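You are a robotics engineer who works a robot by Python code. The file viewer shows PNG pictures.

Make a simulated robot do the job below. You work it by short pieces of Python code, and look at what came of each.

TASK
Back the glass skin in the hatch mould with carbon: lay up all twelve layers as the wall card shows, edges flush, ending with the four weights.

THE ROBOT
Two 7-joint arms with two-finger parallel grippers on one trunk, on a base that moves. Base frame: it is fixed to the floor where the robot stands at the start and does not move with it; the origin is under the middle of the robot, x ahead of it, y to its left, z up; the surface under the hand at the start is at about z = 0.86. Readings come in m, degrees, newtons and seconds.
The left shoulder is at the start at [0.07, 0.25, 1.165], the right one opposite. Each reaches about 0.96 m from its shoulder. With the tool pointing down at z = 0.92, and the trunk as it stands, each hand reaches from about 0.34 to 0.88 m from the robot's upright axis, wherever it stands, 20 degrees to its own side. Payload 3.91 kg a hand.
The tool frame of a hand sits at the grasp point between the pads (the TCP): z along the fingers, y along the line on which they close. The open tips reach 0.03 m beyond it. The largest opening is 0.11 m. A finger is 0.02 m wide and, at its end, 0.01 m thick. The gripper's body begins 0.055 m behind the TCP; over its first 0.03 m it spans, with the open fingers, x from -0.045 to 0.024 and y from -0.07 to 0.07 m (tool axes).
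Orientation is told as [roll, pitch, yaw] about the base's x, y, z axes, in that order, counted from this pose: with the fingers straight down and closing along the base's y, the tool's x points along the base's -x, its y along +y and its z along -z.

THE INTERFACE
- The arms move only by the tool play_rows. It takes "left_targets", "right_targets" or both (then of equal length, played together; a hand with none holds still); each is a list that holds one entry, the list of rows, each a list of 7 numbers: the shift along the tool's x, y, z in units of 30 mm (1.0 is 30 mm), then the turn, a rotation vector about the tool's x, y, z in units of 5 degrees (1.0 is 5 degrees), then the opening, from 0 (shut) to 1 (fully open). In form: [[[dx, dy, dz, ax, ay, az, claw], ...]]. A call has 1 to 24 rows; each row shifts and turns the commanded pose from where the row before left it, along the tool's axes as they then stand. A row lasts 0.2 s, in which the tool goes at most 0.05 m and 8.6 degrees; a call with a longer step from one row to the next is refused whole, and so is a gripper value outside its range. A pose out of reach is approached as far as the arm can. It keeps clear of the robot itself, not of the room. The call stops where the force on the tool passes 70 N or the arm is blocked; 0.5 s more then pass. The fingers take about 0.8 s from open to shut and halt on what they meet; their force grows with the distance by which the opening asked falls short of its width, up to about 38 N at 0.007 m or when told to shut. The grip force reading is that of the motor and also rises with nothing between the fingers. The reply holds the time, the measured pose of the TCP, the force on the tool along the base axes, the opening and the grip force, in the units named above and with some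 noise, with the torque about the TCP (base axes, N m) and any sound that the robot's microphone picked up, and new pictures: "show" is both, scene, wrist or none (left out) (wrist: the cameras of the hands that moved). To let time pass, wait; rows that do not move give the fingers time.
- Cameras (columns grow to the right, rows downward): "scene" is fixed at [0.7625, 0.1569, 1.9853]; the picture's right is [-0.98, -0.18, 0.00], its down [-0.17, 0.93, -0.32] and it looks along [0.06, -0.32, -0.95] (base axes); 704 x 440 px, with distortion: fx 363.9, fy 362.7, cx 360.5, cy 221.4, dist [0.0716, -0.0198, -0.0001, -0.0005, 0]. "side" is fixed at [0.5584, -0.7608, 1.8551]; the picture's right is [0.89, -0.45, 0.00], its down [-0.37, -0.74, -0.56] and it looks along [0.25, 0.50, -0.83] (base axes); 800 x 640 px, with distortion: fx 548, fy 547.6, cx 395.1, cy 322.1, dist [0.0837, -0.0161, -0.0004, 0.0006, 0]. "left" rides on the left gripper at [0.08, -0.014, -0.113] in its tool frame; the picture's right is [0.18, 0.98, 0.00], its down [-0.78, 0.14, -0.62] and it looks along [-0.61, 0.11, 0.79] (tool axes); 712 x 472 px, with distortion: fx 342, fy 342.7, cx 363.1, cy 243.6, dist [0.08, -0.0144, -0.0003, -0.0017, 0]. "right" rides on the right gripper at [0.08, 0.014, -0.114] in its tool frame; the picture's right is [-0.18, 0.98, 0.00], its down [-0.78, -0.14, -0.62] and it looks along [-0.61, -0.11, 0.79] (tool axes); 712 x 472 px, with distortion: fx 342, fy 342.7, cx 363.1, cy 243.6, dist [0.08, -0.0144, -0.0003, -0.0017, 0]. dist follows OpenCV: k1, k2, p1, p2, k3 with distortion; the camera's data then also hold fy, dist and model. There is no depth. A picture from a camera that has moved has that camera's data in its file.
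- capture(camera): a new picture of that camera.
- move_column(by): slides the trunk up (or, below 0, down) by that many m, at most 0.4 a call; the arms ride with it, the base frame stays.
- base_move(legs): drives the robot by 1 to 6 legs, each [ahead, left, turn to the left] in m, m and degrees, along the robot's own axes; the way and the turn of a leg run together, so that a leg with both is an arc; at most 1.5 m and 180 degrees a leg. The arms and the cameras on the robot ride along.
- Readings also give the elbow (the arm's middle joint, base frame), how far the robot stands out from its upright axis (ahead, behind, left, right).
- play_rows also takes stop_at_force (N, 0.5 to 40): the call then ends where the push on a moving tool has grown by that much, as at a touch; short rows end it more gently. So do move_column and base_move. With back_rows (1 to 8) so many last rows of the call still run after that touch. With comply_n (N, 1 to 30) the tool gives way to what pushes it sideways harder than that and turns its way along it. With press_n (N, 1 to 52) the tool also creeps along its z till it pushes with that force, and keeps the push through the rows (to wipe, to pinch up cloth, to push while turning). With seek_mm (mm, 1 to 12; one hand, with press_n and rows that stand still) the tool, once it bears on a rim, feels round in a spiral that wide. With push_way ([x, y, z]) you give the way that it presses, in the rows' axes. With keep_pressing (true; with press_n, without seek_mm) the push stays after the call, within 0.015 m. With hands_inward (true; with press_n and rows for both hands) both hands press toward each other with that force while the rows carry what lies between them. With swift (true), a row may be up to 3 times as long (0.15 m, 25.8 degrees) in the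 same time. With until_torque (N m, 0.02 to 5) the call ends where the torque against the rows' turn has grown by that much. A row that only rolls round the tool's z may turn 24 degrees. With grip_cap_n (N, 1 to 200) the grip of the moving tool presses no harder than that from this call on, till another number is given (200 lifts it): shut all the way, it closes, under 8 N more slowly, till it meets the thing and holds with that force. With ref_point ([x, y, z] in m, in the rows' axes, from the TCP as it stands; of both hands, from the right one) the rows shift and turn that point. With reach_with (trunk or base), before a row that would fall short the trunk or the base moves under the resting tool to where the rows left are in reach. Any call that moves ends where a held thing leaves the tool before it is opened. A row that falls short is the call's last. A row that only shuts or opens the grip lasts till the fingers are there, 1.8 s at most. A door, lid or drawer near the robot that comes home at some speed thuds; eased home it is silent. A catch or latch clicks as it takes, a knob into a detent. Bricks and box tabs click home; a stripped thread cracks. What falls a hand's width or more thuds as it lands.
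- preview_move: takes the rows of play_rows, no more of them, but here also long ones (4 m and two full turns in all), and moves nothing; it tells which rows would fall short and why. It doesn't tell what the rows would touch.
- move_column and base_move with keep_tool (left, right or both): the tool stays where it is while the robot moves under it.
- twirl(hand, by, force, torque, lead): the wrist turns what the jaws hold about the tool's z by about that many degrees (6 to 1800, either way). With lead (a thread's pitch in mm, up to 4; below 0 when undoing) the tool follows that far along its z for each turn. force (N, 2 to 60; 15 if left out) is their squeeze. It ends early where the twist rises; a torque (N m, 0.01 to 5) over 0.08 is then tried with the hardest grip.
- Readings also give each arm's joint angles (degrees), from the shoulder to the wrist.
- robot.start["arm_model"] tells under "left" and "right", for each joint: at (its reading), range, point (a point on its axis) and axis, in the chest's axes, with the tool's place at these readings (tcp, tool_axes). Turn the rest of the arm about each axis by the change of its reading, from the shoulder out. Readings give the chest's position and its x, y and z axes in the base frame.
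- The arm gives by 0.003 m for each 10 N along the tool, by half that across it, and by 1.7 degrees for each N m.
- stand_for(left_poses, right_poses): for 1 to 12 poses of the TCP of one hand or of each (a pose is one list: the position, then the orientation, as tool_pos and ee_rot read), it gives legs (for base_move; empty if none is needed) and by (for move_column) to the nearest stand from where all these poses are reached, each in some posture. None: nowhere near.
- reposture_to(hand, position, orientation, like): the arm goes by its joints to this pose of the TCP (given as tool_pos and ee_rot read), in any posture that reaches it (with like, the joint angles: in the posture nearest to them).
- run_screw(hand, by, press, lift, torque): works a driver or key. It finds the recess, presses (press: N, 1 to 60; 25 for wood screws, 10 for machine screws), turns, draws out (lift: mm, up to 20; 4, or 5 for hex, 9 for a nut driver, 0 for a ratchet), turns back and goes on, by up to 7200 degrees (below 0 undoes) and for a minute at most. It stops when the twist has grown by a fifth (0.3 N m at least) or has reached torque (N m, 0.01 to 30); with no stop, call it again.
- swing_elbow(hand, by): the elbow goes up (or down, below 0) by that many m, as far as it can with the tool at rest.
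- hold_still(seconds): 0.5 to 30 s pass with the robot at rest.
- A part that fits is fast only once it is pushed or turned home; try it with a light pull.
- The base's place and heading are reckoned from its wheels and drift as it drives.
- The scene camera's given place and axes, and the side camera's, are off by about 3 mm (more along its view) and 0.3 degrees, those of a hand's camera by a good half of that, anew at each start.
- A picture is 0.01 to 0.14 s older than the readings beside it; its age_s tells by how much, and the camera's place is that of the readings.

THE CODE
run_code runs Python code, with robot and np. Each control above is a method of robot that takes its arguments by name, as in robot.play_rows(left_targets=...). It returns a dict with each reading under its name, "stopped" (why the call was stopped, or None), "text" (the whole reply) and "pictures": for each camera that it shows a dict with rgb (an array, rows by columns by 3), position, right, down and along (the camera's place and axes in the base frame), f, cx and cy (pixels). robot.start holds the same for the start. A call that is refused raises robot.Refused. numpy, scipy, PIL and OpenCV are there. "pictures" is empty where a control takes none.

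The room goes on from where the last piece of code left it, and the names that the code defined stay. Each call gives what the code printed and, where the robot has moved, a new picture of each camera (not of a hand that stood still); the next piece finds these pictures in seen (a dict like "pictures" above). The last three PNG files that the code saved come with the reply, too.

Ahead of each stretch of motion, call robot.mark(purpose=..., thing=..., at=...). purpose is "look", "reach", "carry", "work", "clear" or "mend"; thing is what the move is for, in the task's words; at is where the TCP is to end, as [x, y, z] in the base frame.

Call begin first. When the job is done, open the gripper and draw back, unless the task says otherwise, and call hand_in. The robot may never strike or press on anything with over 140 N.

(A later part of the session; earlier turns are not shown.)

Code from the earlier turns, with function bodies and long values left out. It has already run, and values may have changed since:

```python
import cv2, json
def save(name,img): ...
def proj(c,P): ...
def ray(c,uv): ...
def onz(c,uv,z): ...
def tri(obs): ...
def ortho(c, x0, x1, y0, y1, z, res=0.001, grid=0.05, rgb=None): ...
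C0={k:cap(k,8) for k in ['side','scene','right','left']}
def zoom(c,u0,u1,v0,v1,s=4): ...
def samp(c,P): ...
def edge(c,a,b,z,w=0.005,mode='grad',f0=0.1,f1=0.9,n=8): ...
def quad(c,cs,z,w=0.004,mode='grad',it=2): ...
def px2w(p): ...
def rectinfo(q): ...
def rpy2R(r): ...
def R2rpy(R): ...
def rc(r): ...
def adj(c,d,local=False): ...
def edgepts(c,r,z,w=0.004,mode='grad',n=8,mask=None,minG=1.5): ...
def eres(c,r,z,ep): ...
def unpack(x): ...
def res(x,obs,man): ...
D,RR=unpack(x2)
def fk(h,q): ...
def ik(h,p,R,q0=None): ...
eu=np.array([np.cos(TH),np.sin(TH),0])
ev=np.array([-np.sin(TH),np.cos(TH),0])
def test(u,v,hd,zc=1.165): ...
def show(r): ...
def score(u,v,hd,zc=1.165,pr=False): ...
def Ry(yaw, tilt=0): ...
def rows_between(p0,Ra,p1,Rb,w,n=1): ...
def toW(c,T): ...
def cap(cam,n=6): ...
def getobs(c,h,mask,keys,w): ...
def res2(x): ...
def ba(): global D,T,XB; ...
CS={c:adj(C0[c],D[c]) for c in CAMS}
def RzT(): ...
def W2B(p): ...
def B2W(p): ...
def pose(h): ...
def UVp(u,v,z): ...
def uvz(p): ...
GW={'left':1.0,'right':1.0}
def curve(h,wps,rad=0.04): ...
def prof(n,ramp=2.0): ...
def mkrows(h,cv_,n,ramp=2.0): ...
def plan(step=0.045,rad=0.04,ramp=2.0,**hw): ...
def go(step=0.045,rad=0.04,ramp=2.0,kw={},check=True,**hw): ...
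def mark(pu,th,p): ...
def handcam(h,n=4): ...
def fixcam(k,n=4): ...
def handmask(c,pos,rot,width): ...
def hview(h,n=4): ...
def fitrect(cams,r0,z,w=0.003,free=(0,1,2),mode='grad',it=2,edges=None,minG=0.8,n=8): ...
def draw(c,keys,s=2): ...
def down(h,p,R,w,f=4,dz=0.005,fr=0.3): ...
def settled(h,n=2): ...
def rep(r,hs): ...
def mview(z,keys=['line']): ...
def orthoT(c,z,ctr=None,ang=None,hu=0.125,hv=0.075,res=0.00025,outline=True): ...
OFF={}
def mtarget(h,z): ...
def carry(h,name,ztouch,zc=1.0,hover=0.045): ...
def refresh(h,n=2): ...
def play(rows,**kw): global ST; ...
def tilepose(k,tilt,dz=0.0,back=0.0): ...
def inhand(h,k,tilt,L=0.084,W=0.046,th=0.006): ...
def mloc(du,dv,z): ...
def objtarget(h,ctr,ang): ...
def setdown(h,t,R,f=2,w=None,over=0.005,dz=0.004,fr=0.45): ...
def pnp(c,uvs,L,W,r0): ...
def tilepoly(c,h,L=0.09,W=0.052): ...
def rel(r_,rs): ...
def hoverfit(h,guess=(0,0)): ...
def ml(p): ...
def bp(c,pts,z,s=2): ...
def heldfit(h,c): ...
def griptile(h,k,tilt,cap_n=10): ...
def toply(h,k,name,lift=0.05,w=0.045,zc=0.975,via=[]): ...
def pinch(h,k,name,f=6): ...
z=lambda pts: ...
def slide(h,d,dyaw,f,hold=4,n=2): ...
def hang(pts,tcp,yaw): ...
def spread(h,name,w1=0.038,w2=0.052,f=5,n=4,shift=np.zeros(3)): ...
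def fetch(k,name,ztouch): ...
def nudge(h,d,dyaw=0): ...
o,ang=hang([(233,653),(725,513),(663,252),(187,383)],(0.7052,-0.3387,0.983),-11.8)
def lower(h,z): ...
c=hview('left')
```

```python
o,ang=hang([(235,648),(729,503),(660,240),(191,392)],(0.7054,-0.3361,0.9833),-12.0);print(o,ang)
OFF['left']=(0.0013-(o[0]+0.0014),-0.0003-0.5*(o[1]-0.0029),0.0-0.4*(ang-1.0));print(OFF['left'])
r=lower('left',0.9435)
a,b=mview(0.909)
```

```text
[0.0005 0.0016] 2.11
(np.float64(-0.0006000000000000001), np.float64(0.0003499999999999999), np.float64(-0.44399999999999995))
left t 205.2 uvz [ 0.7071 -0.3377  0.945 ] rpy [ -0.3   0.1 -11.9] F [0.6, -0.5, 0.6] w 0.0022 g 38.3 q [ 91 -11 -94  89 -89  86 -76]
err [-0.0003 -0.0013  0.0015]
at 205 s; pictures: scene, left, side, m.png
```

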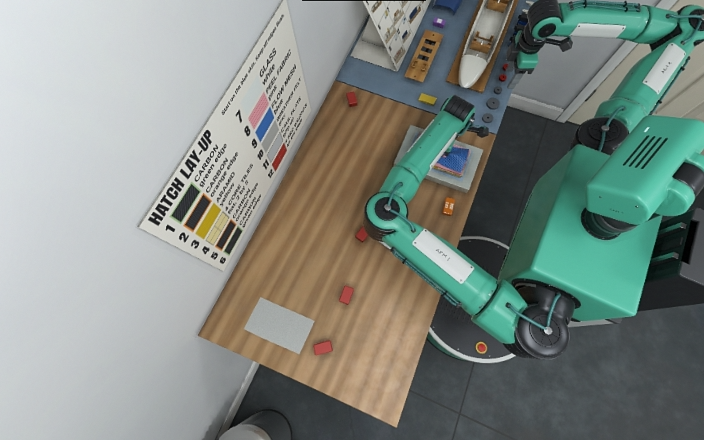

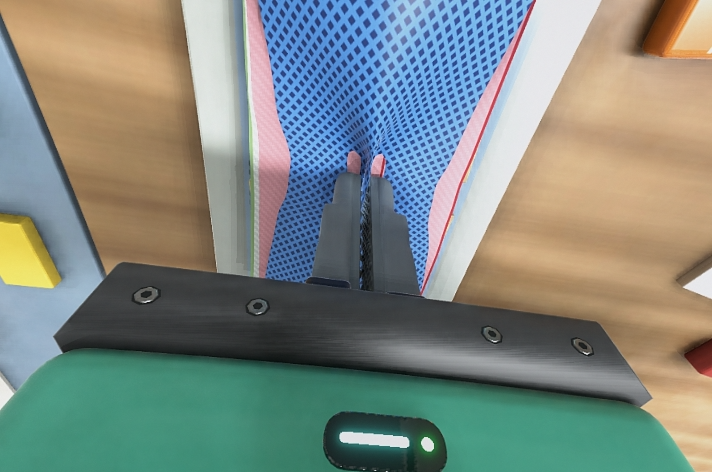

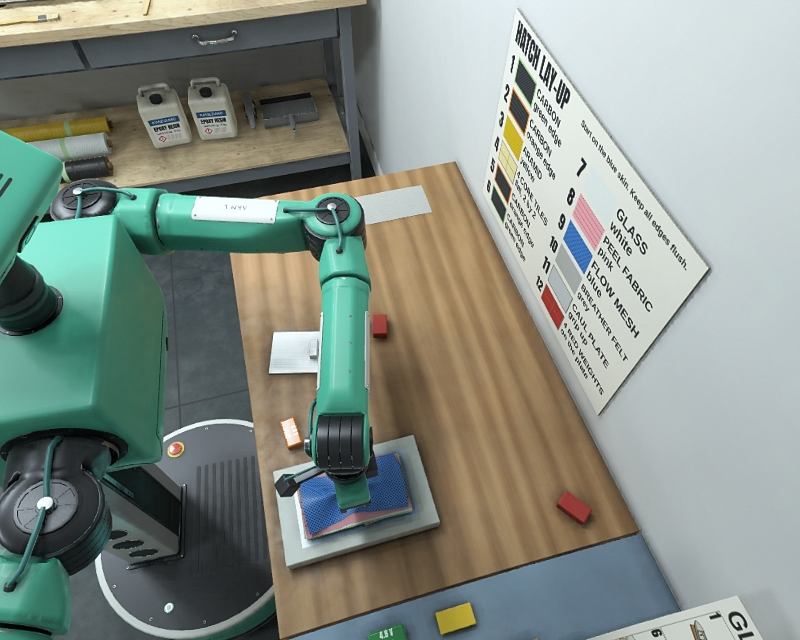

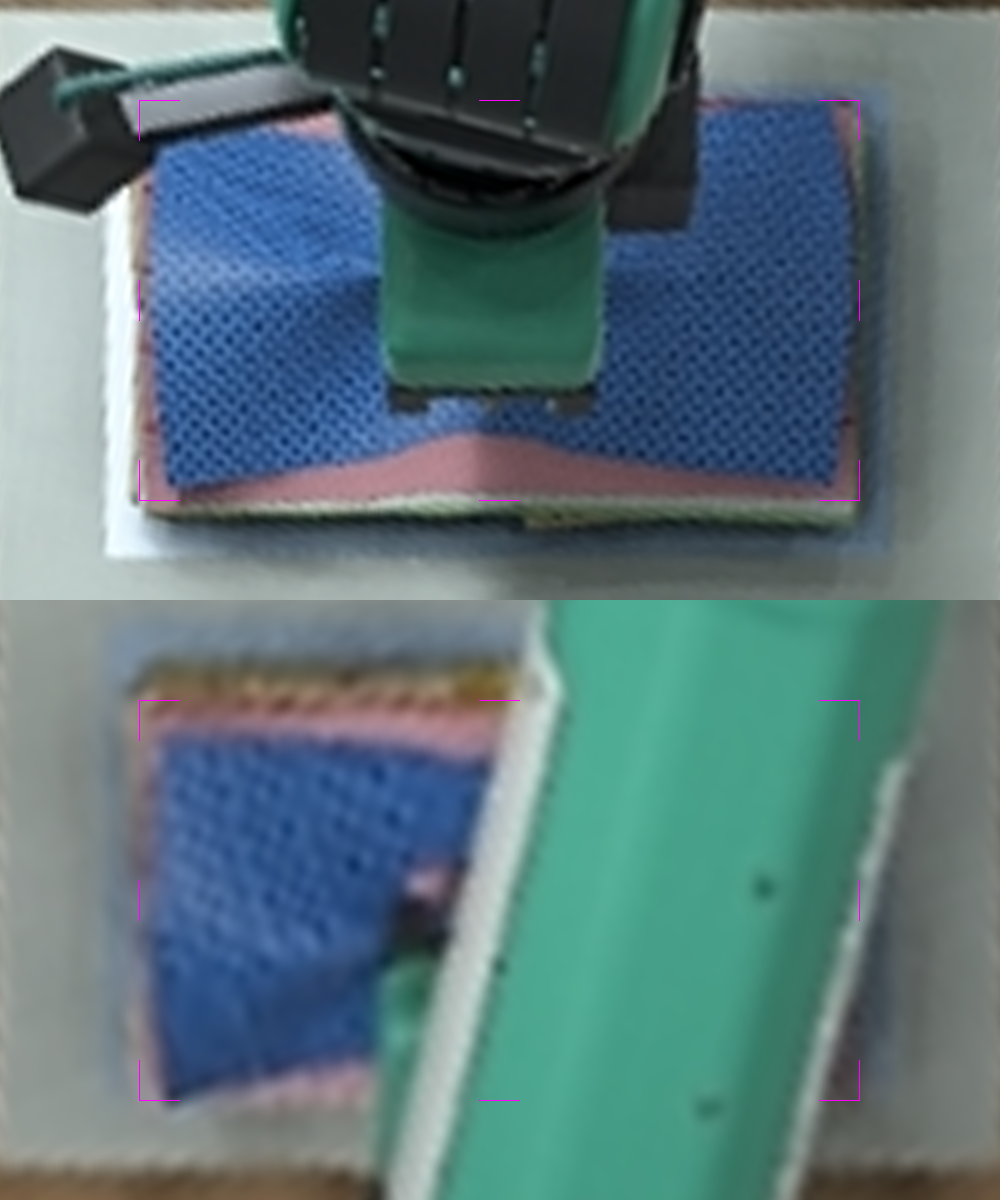

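```python
mark('clear','blue flow mesh',pose('left')[0])
r=play({'left':[[0,0,0,0,0,0,0.045/0.11]]})
a,b=mview(0.909)
```

```text
left t 206.0 uvz [ 0.7078 -0.3382  0.9444] rpy [ -0.3   0.3 -11.9] F [0.0, 0.3, -0.3] w 0.0444 g 0.1 q [ 91 -11 -94  89 -89  86 -76]
at 206 s; pictures: scene, left, side, m.png
```

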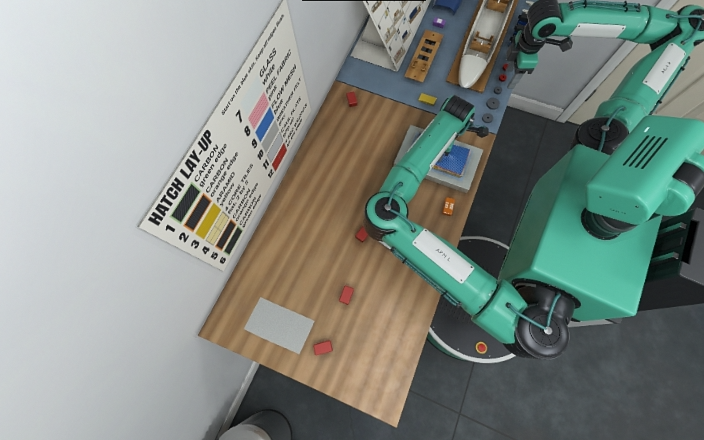

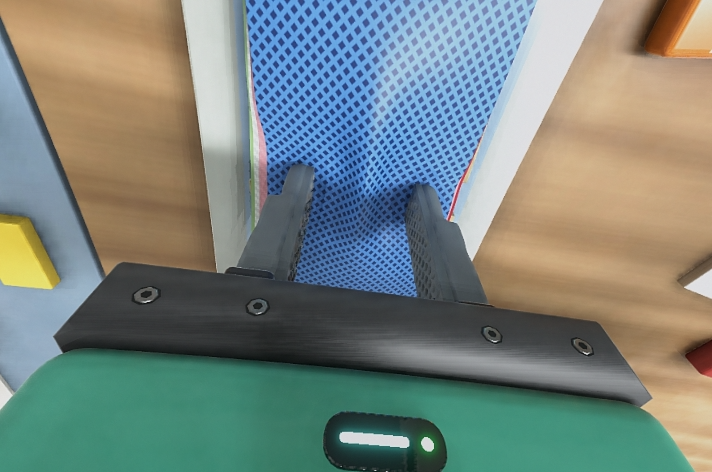

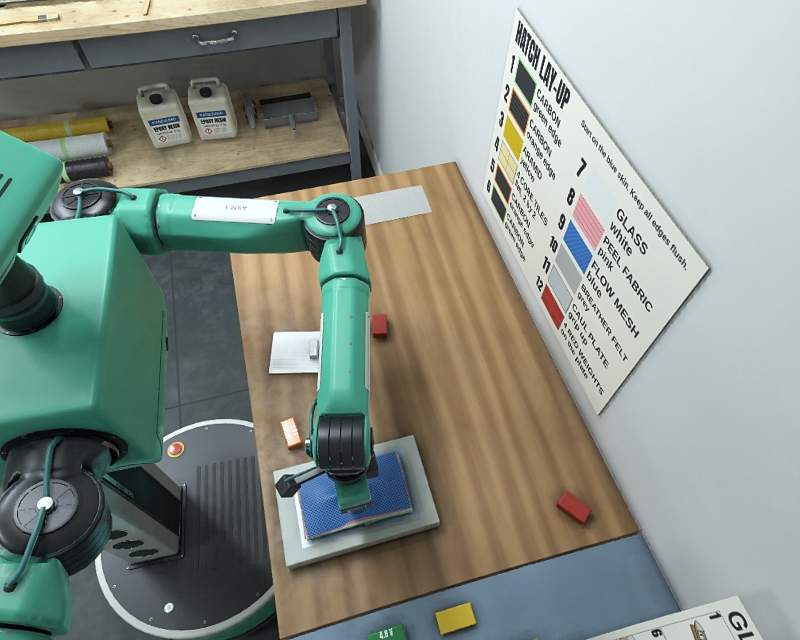

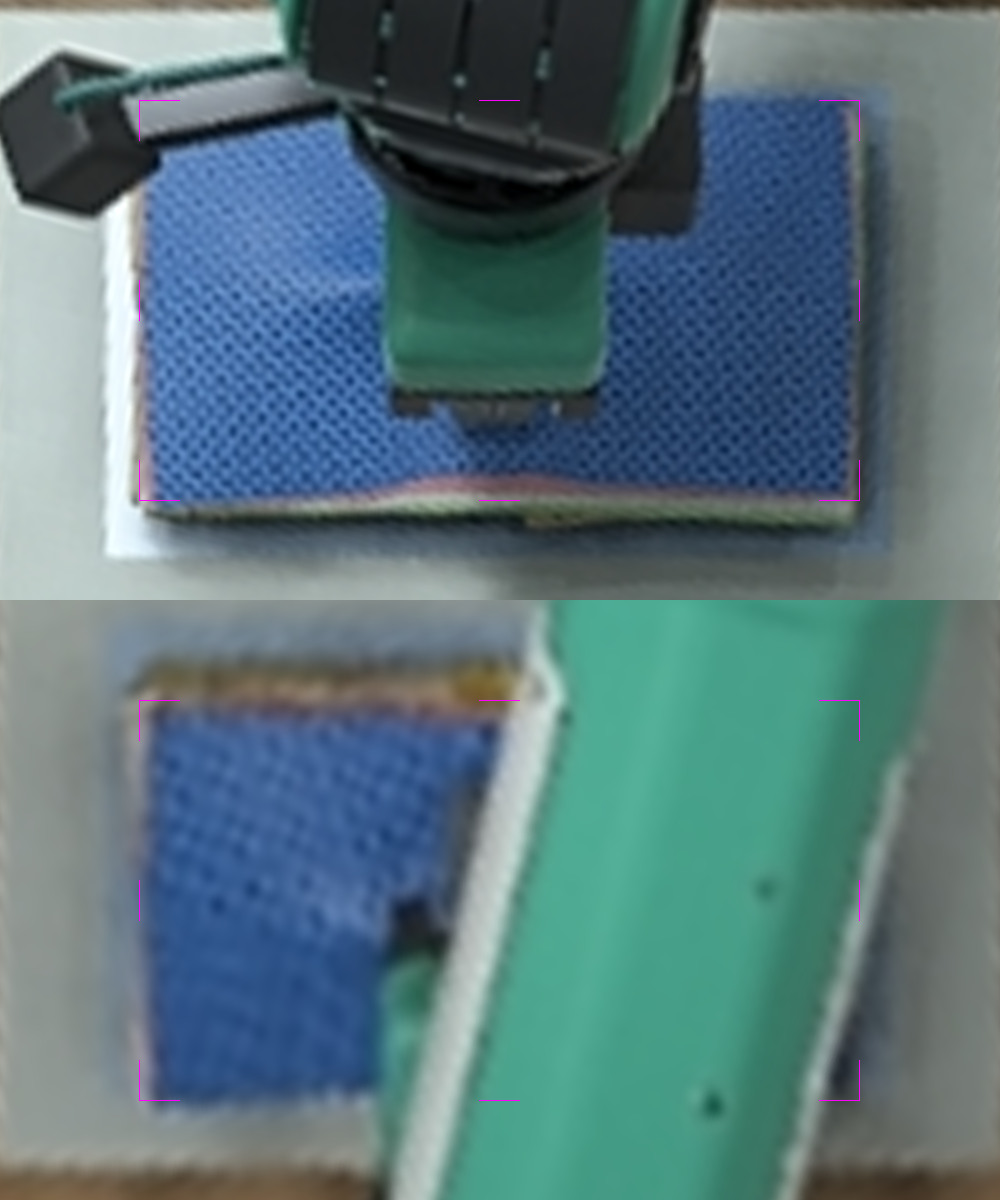

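```python
def toply(h,k,name,lift=0.05,w=0.045,zc=0.975,via=[]):
    p,R=pose(h);q=np.r_[RR[k][:2],0.8975];ya=np.degrees(RR[k][2]);mark('reach',name,q);w0=GW[h]*0.11
    d=q-p;d[2]=0;d/=np.linalg.norm(d)
    r=go(rad=0.022,**{h:[(p+[0,0,lift],R,w0),(p+[0,0,lift+0.012]+0.025*d,R,w0)]+via+[(np.r_[q[:2],zc]-0.02*d,Ry(ya),w),(q+[0,0,0.04],Ry(ya),w),(q,Ry(ya),w)]})
    c=hview(h);r_,e,n=fitrect([c],RR[k],RR[k][5],0.004);print('ply',show(r_),e,n,'vs',show(RR[k]),'tcp-ply',uvz(pose(h)[0][:2]-RR[k][:2]));return r
fetch('grey','grey breather felt',0.942)
print(OFF['left'],uvz(pose('left')[0]))
```

```text
left t 211.2 uvz [0.956  0.3593 0.8996] rpy [  0.3  -0.3 -12.1] F [-0.6, -0.1, -0.4] w 0.0444 g 0.0 q [  86   63  -95   82  -91   81 -157]
ply c=(1.0093,0.1481) ang=-11.6 L=0.1801 W=0.0995 z=0.8628 0.04 [[0, 3, 0, 4]] vs c=(1.0092,0.1473) ang=-12.1 L=0.1801 W=0.0995 z=0.8628 tcp-ply [0.0007 0.002  0.    ]
left t 217.6 uvz [0.9557 0.3573 0.8919] rpy [  0.1  -0.5 -12.2] F [0.0, -0.2, 5.8] w 0.0036 g 5.7 q [  85   63  -95   82  -91   80 -157]
offset [ 0.0005 -0.     -0.0789]
left t 223.1 uvz [ 0.7077 -0.3345  0.9882] rpy [  0.3   0.4 -12. ] F [0.2, 0.1, -0.4] w 0.0034 g 5.2 q [ 94 -10 -92  90 -85  88 -77]
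[ 0.7054 -0.3368  0.    ]
(np.float64(-0.0025364003471014516), np.float64(-2.6711845193785462e-05), np.float64(-0.07889535426057748)) [ 0.7077 -0.3345  0.9882]
at 223 s; pictures: scene, left, side, m.png, a.png, b.png
```

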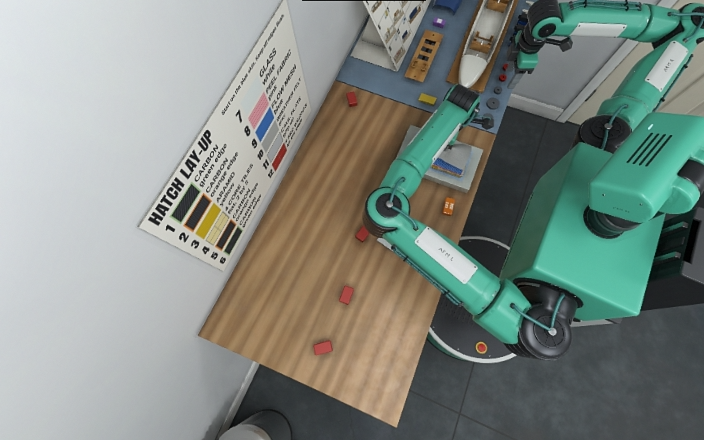

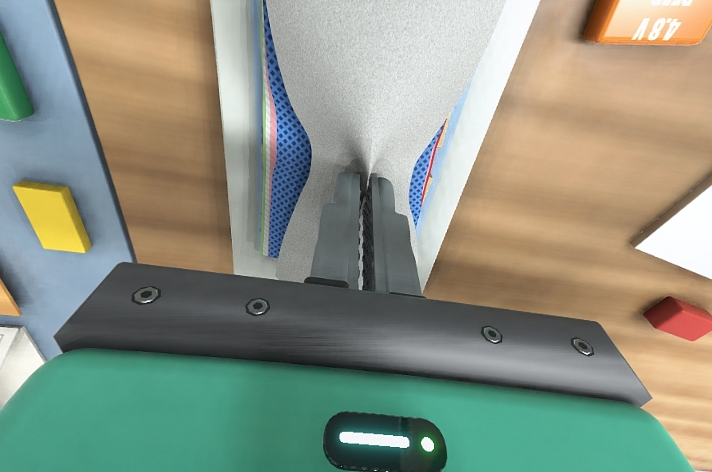

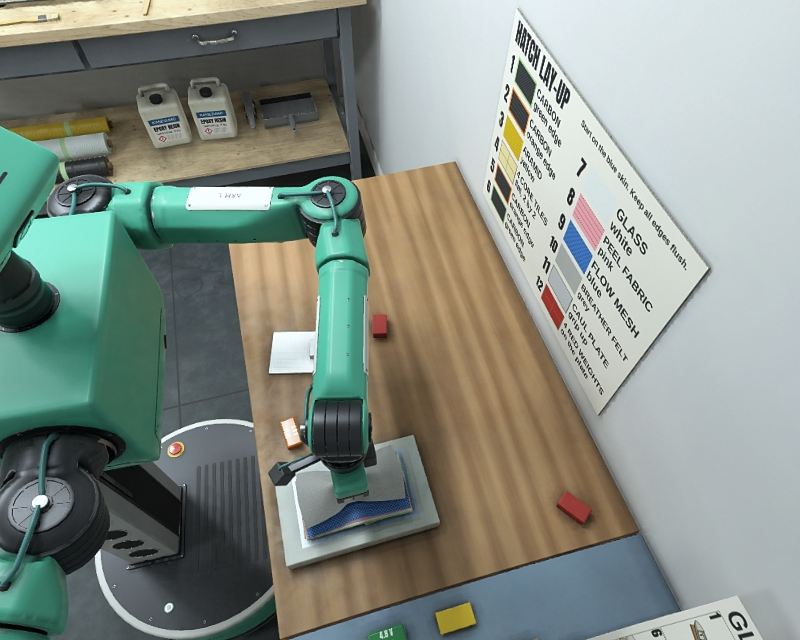

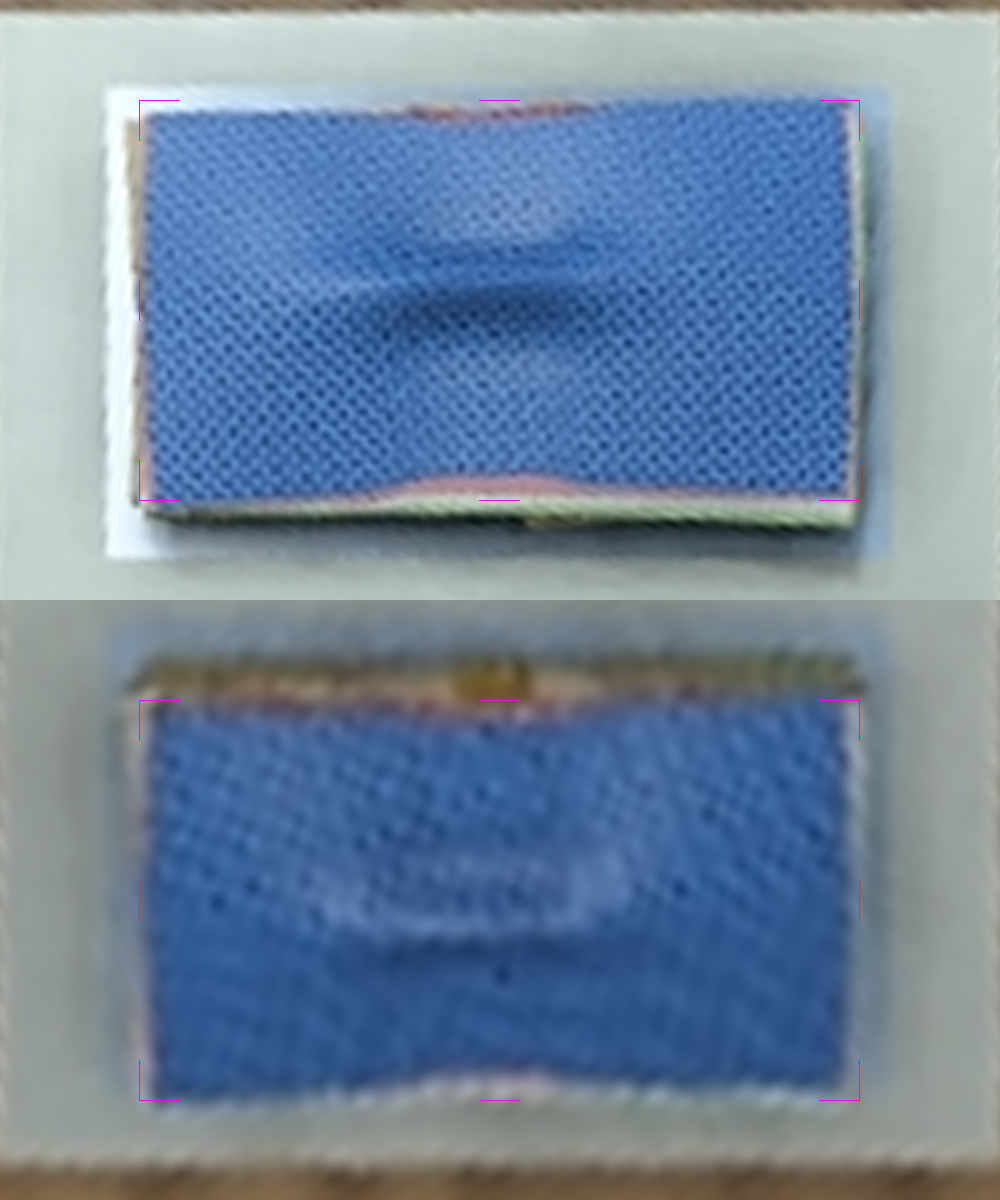

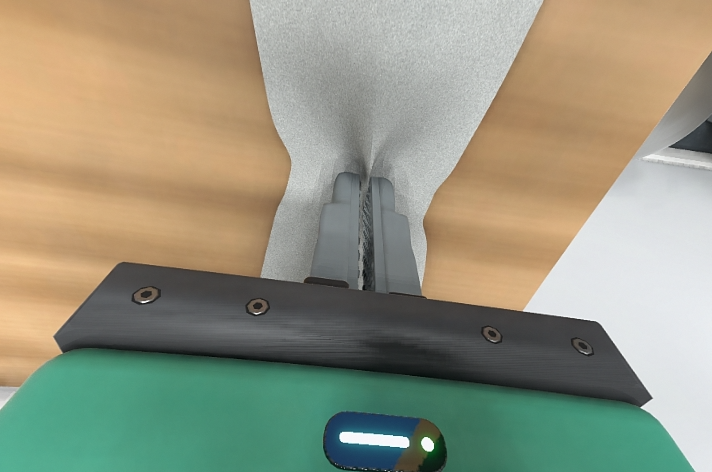

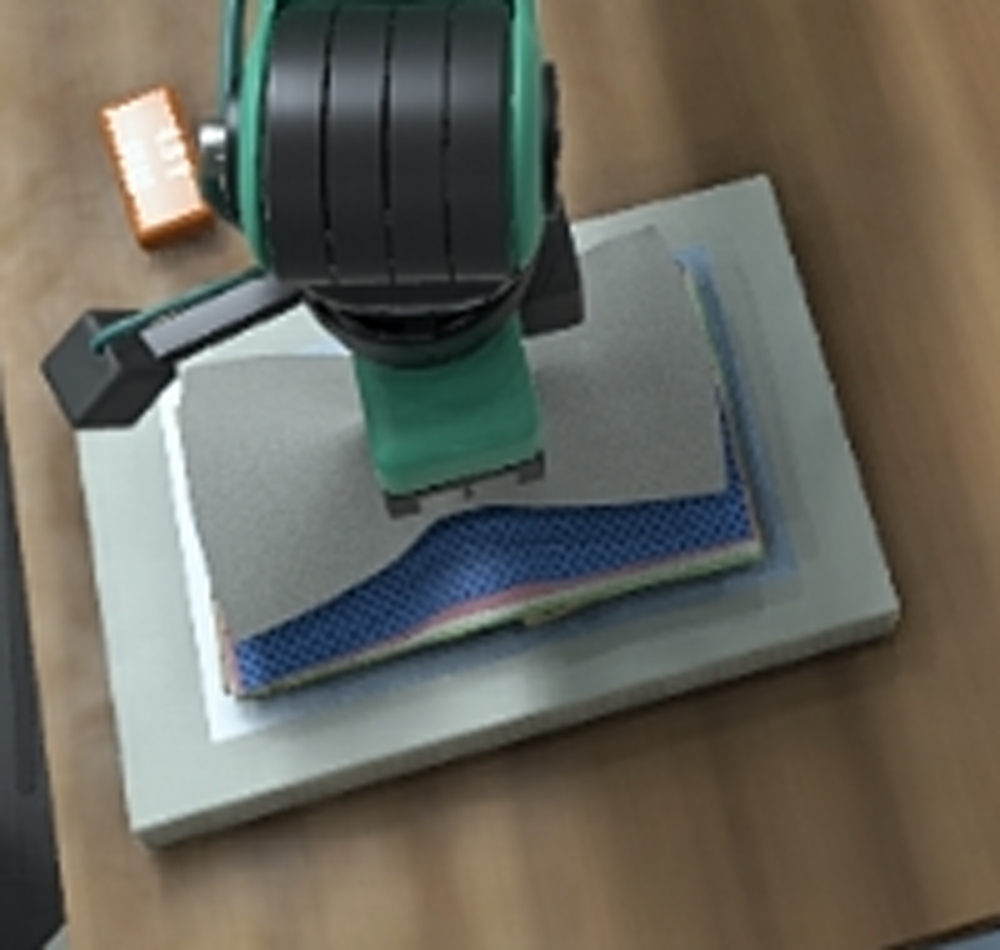

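```python
o,ang=hang([(232,638),(726,490),(654,226),(181,370)],(0.7077,-0.3345,0.9882),-12.0);print(o,ang)
OFF['left']=(0.0013-(o[0]+0.0014),-0.0003-0.3*(o[1]-0.0029),0.0-0.5*(ang-0.8));print(OFF['left'])
r=lower('left',0.9445)
a,b=mview(0.9105)
```

```text
[-0.0025  0.0039] 1.8
(np.float64(0.0024000000000000002), np.float64(-0.0006), np.float64(-0.5))
left t 224.7 uvz [ 0.7098 -0.3386  0.9447] rpy [ -0.2  -0.3 -12.4] F [-1.1, 0.2, 0.0] w 0.0034 g 5.0 q [ 91 -11 -95  89 -89  84 -77]
err [-0.0006 -0.0013  0.0002]
at 225 s; pictures: scene, left, side, m.png
```

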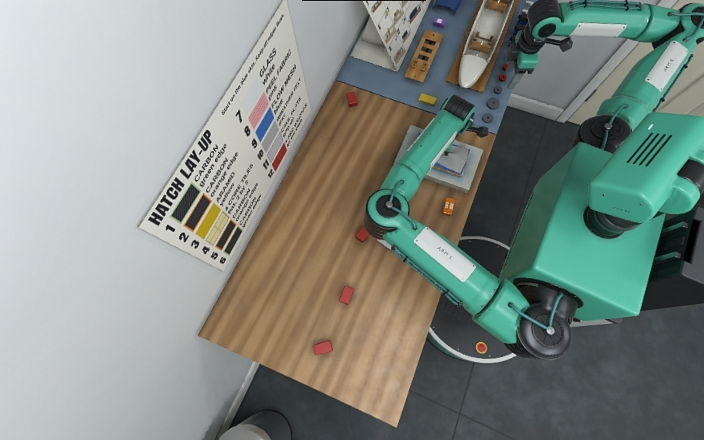

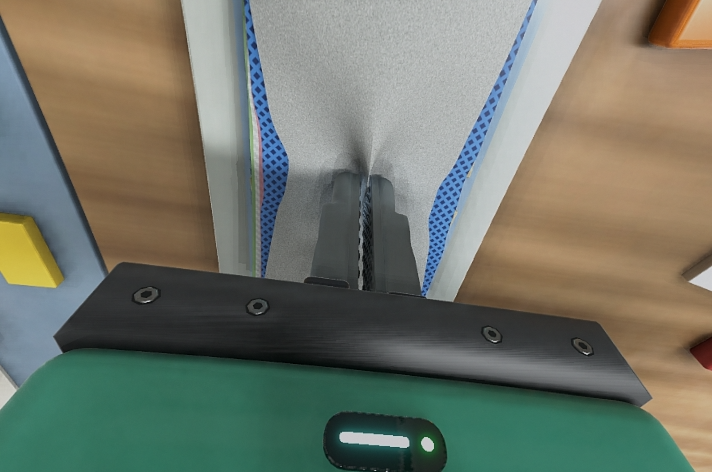

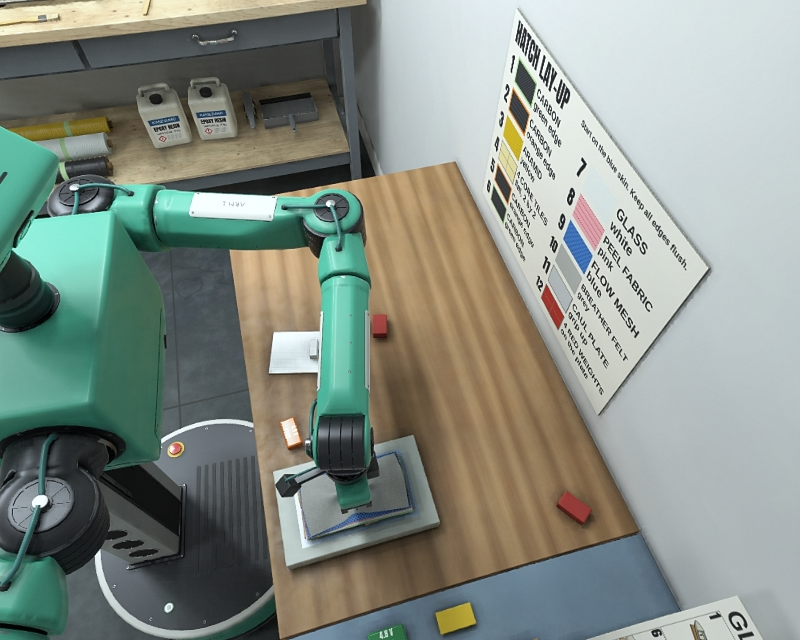

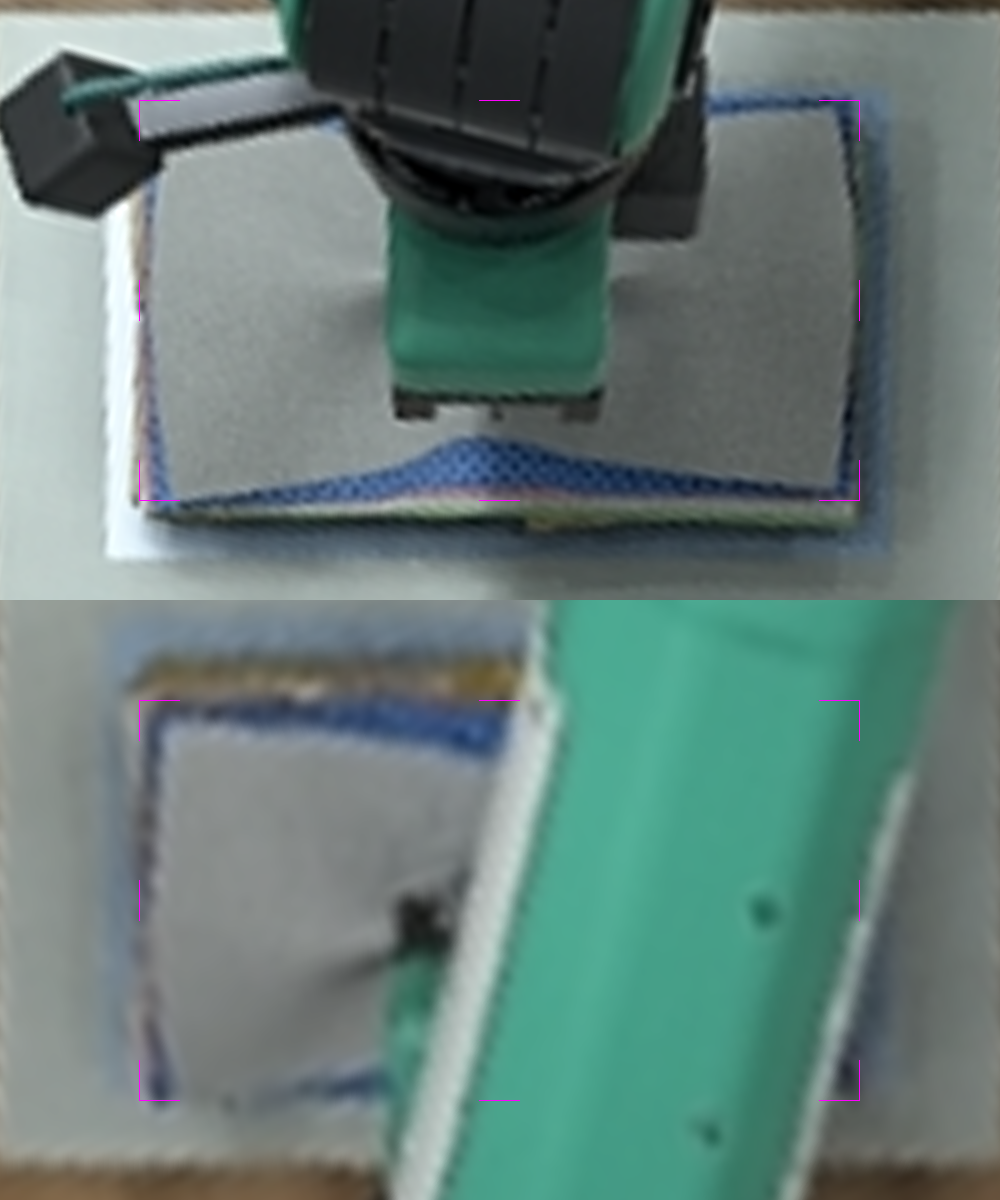

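```python
mark('clear','grey breather felt',pose('left')[0])
r=play({'left':[[0,0,0,0,0,0,0.045/0.11]]})
a,b=mview(0.9105)
# caul plate grip, from the start pictures
ims=[cv2.rotate(orthoT(x,0.8686+h_,ctr=RR['plate'][:2],ang=RR['plate'][2],hu=0.04,hv=0.04,res=0.0002,outline=False),cv2.ROTATE_90_CLOCKWISE) for h_ in(0.0,0.012) for x in(CS['side'],CS['scene'],adj(C0['left'],D['left']))]
save('a.png',np.vstack([np.hstack(ims[:3]),np.hstack(ims[3:])]))
```

```text
left t 225.5 uvz [ 0.7091 -0.3372  0.9453] rpy [  0.   -0.  -12.4] F [0.1, -0.4, -0.1] w 0.045 g 0.0 q [ 91 -11 -95  89 -89  84 -77]
at 226 s; pictures: scene, left, side, m.png, a.png
```

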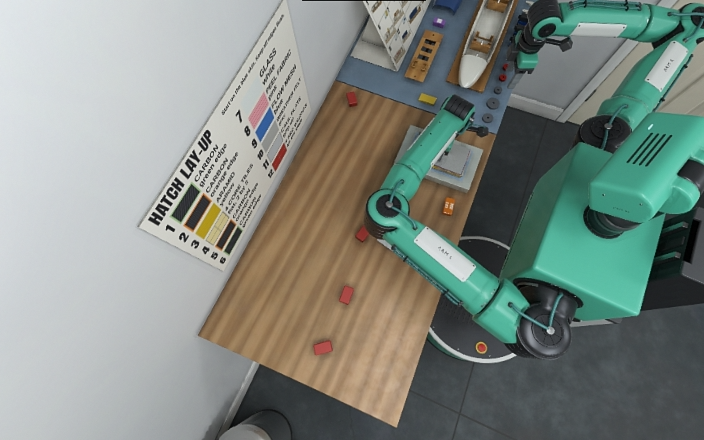

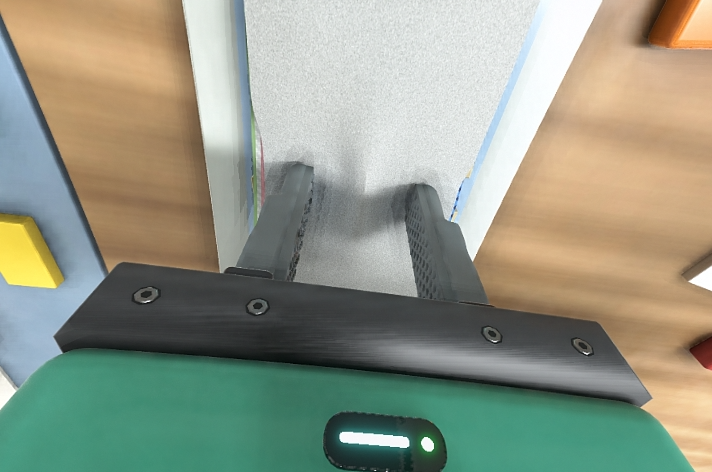

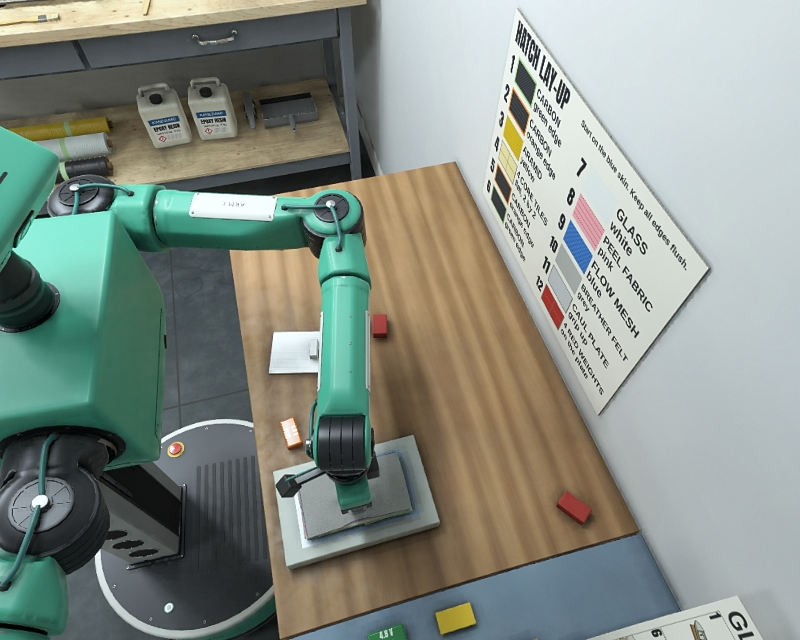

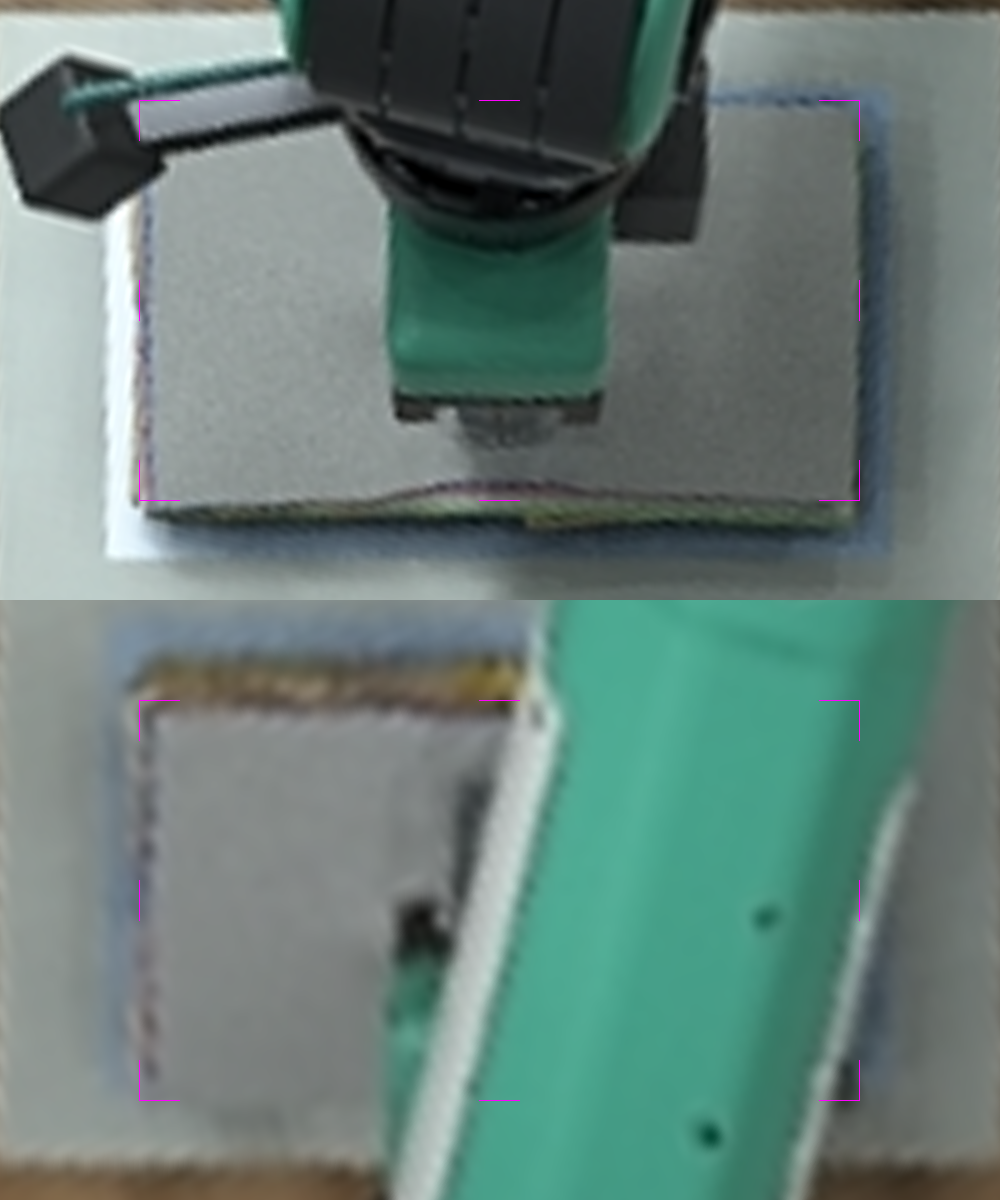

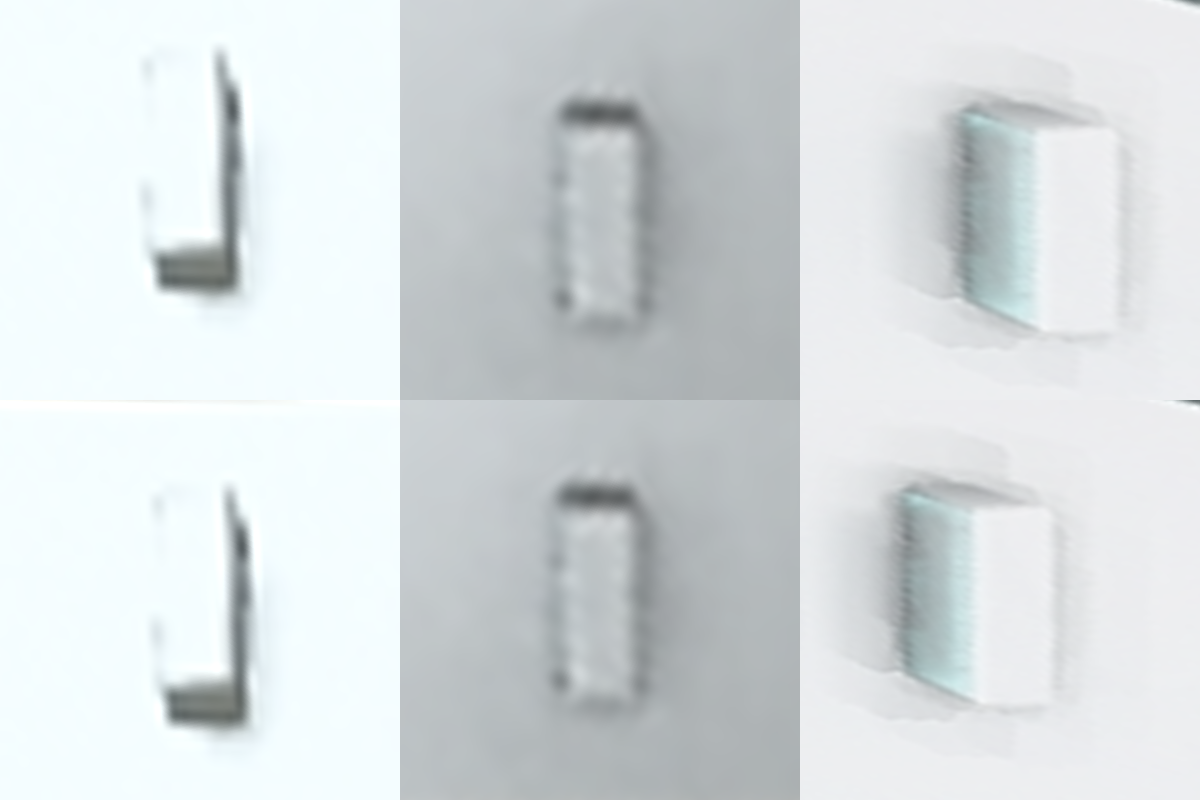

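```python
p,R=pose('left');g=np.r_[RR['plate'][:2],0.9010];gR=Ry(np.degrees(RR['plate'][2]))
mark('reach','caul plate',g)
r=go(rad=0.02,left=[(p+[0,0,0.04],R,0.045),(p+[0,0,0.05]+0.03*ev,R,0.045),(g+[0,0,0.075]-0.02*ev,gR,0.062),(g+[0,0,0.03],gR,0.062)])
c=hview('left',6);rp,e,n=fitrect([c],RR['plate'],0.8675,0.003,it=3);print(show(rp),e,n,show(RR['plate']))
save('a.png',draw(c,[rp,np.r_[rp[:3],0.015,0.04,0.8835]]))
a,b=mview(0.9115)
```

```text
left t 228.2 uvz [ 0.6889 -0.0201  0.9293] rpy [ -0.2  -0.1 -25.4] F [-0.3, -0.1, 0.2] w 0.0616 g 0.0 q [ 90  36 -99 133 -96  83 -92]
c=(0.6706,-0.1661) ang=-26.3 L=0.1792 W=0.0989 z=0.8675 0.42 [[0, 3, 0, 4]] c=(0.6710,-0.1652) ang=-25.7 L=0.1792 W=0.0989 z=0.8686
at 228 s; pictures: scene, left, side, a.png, m.png
```

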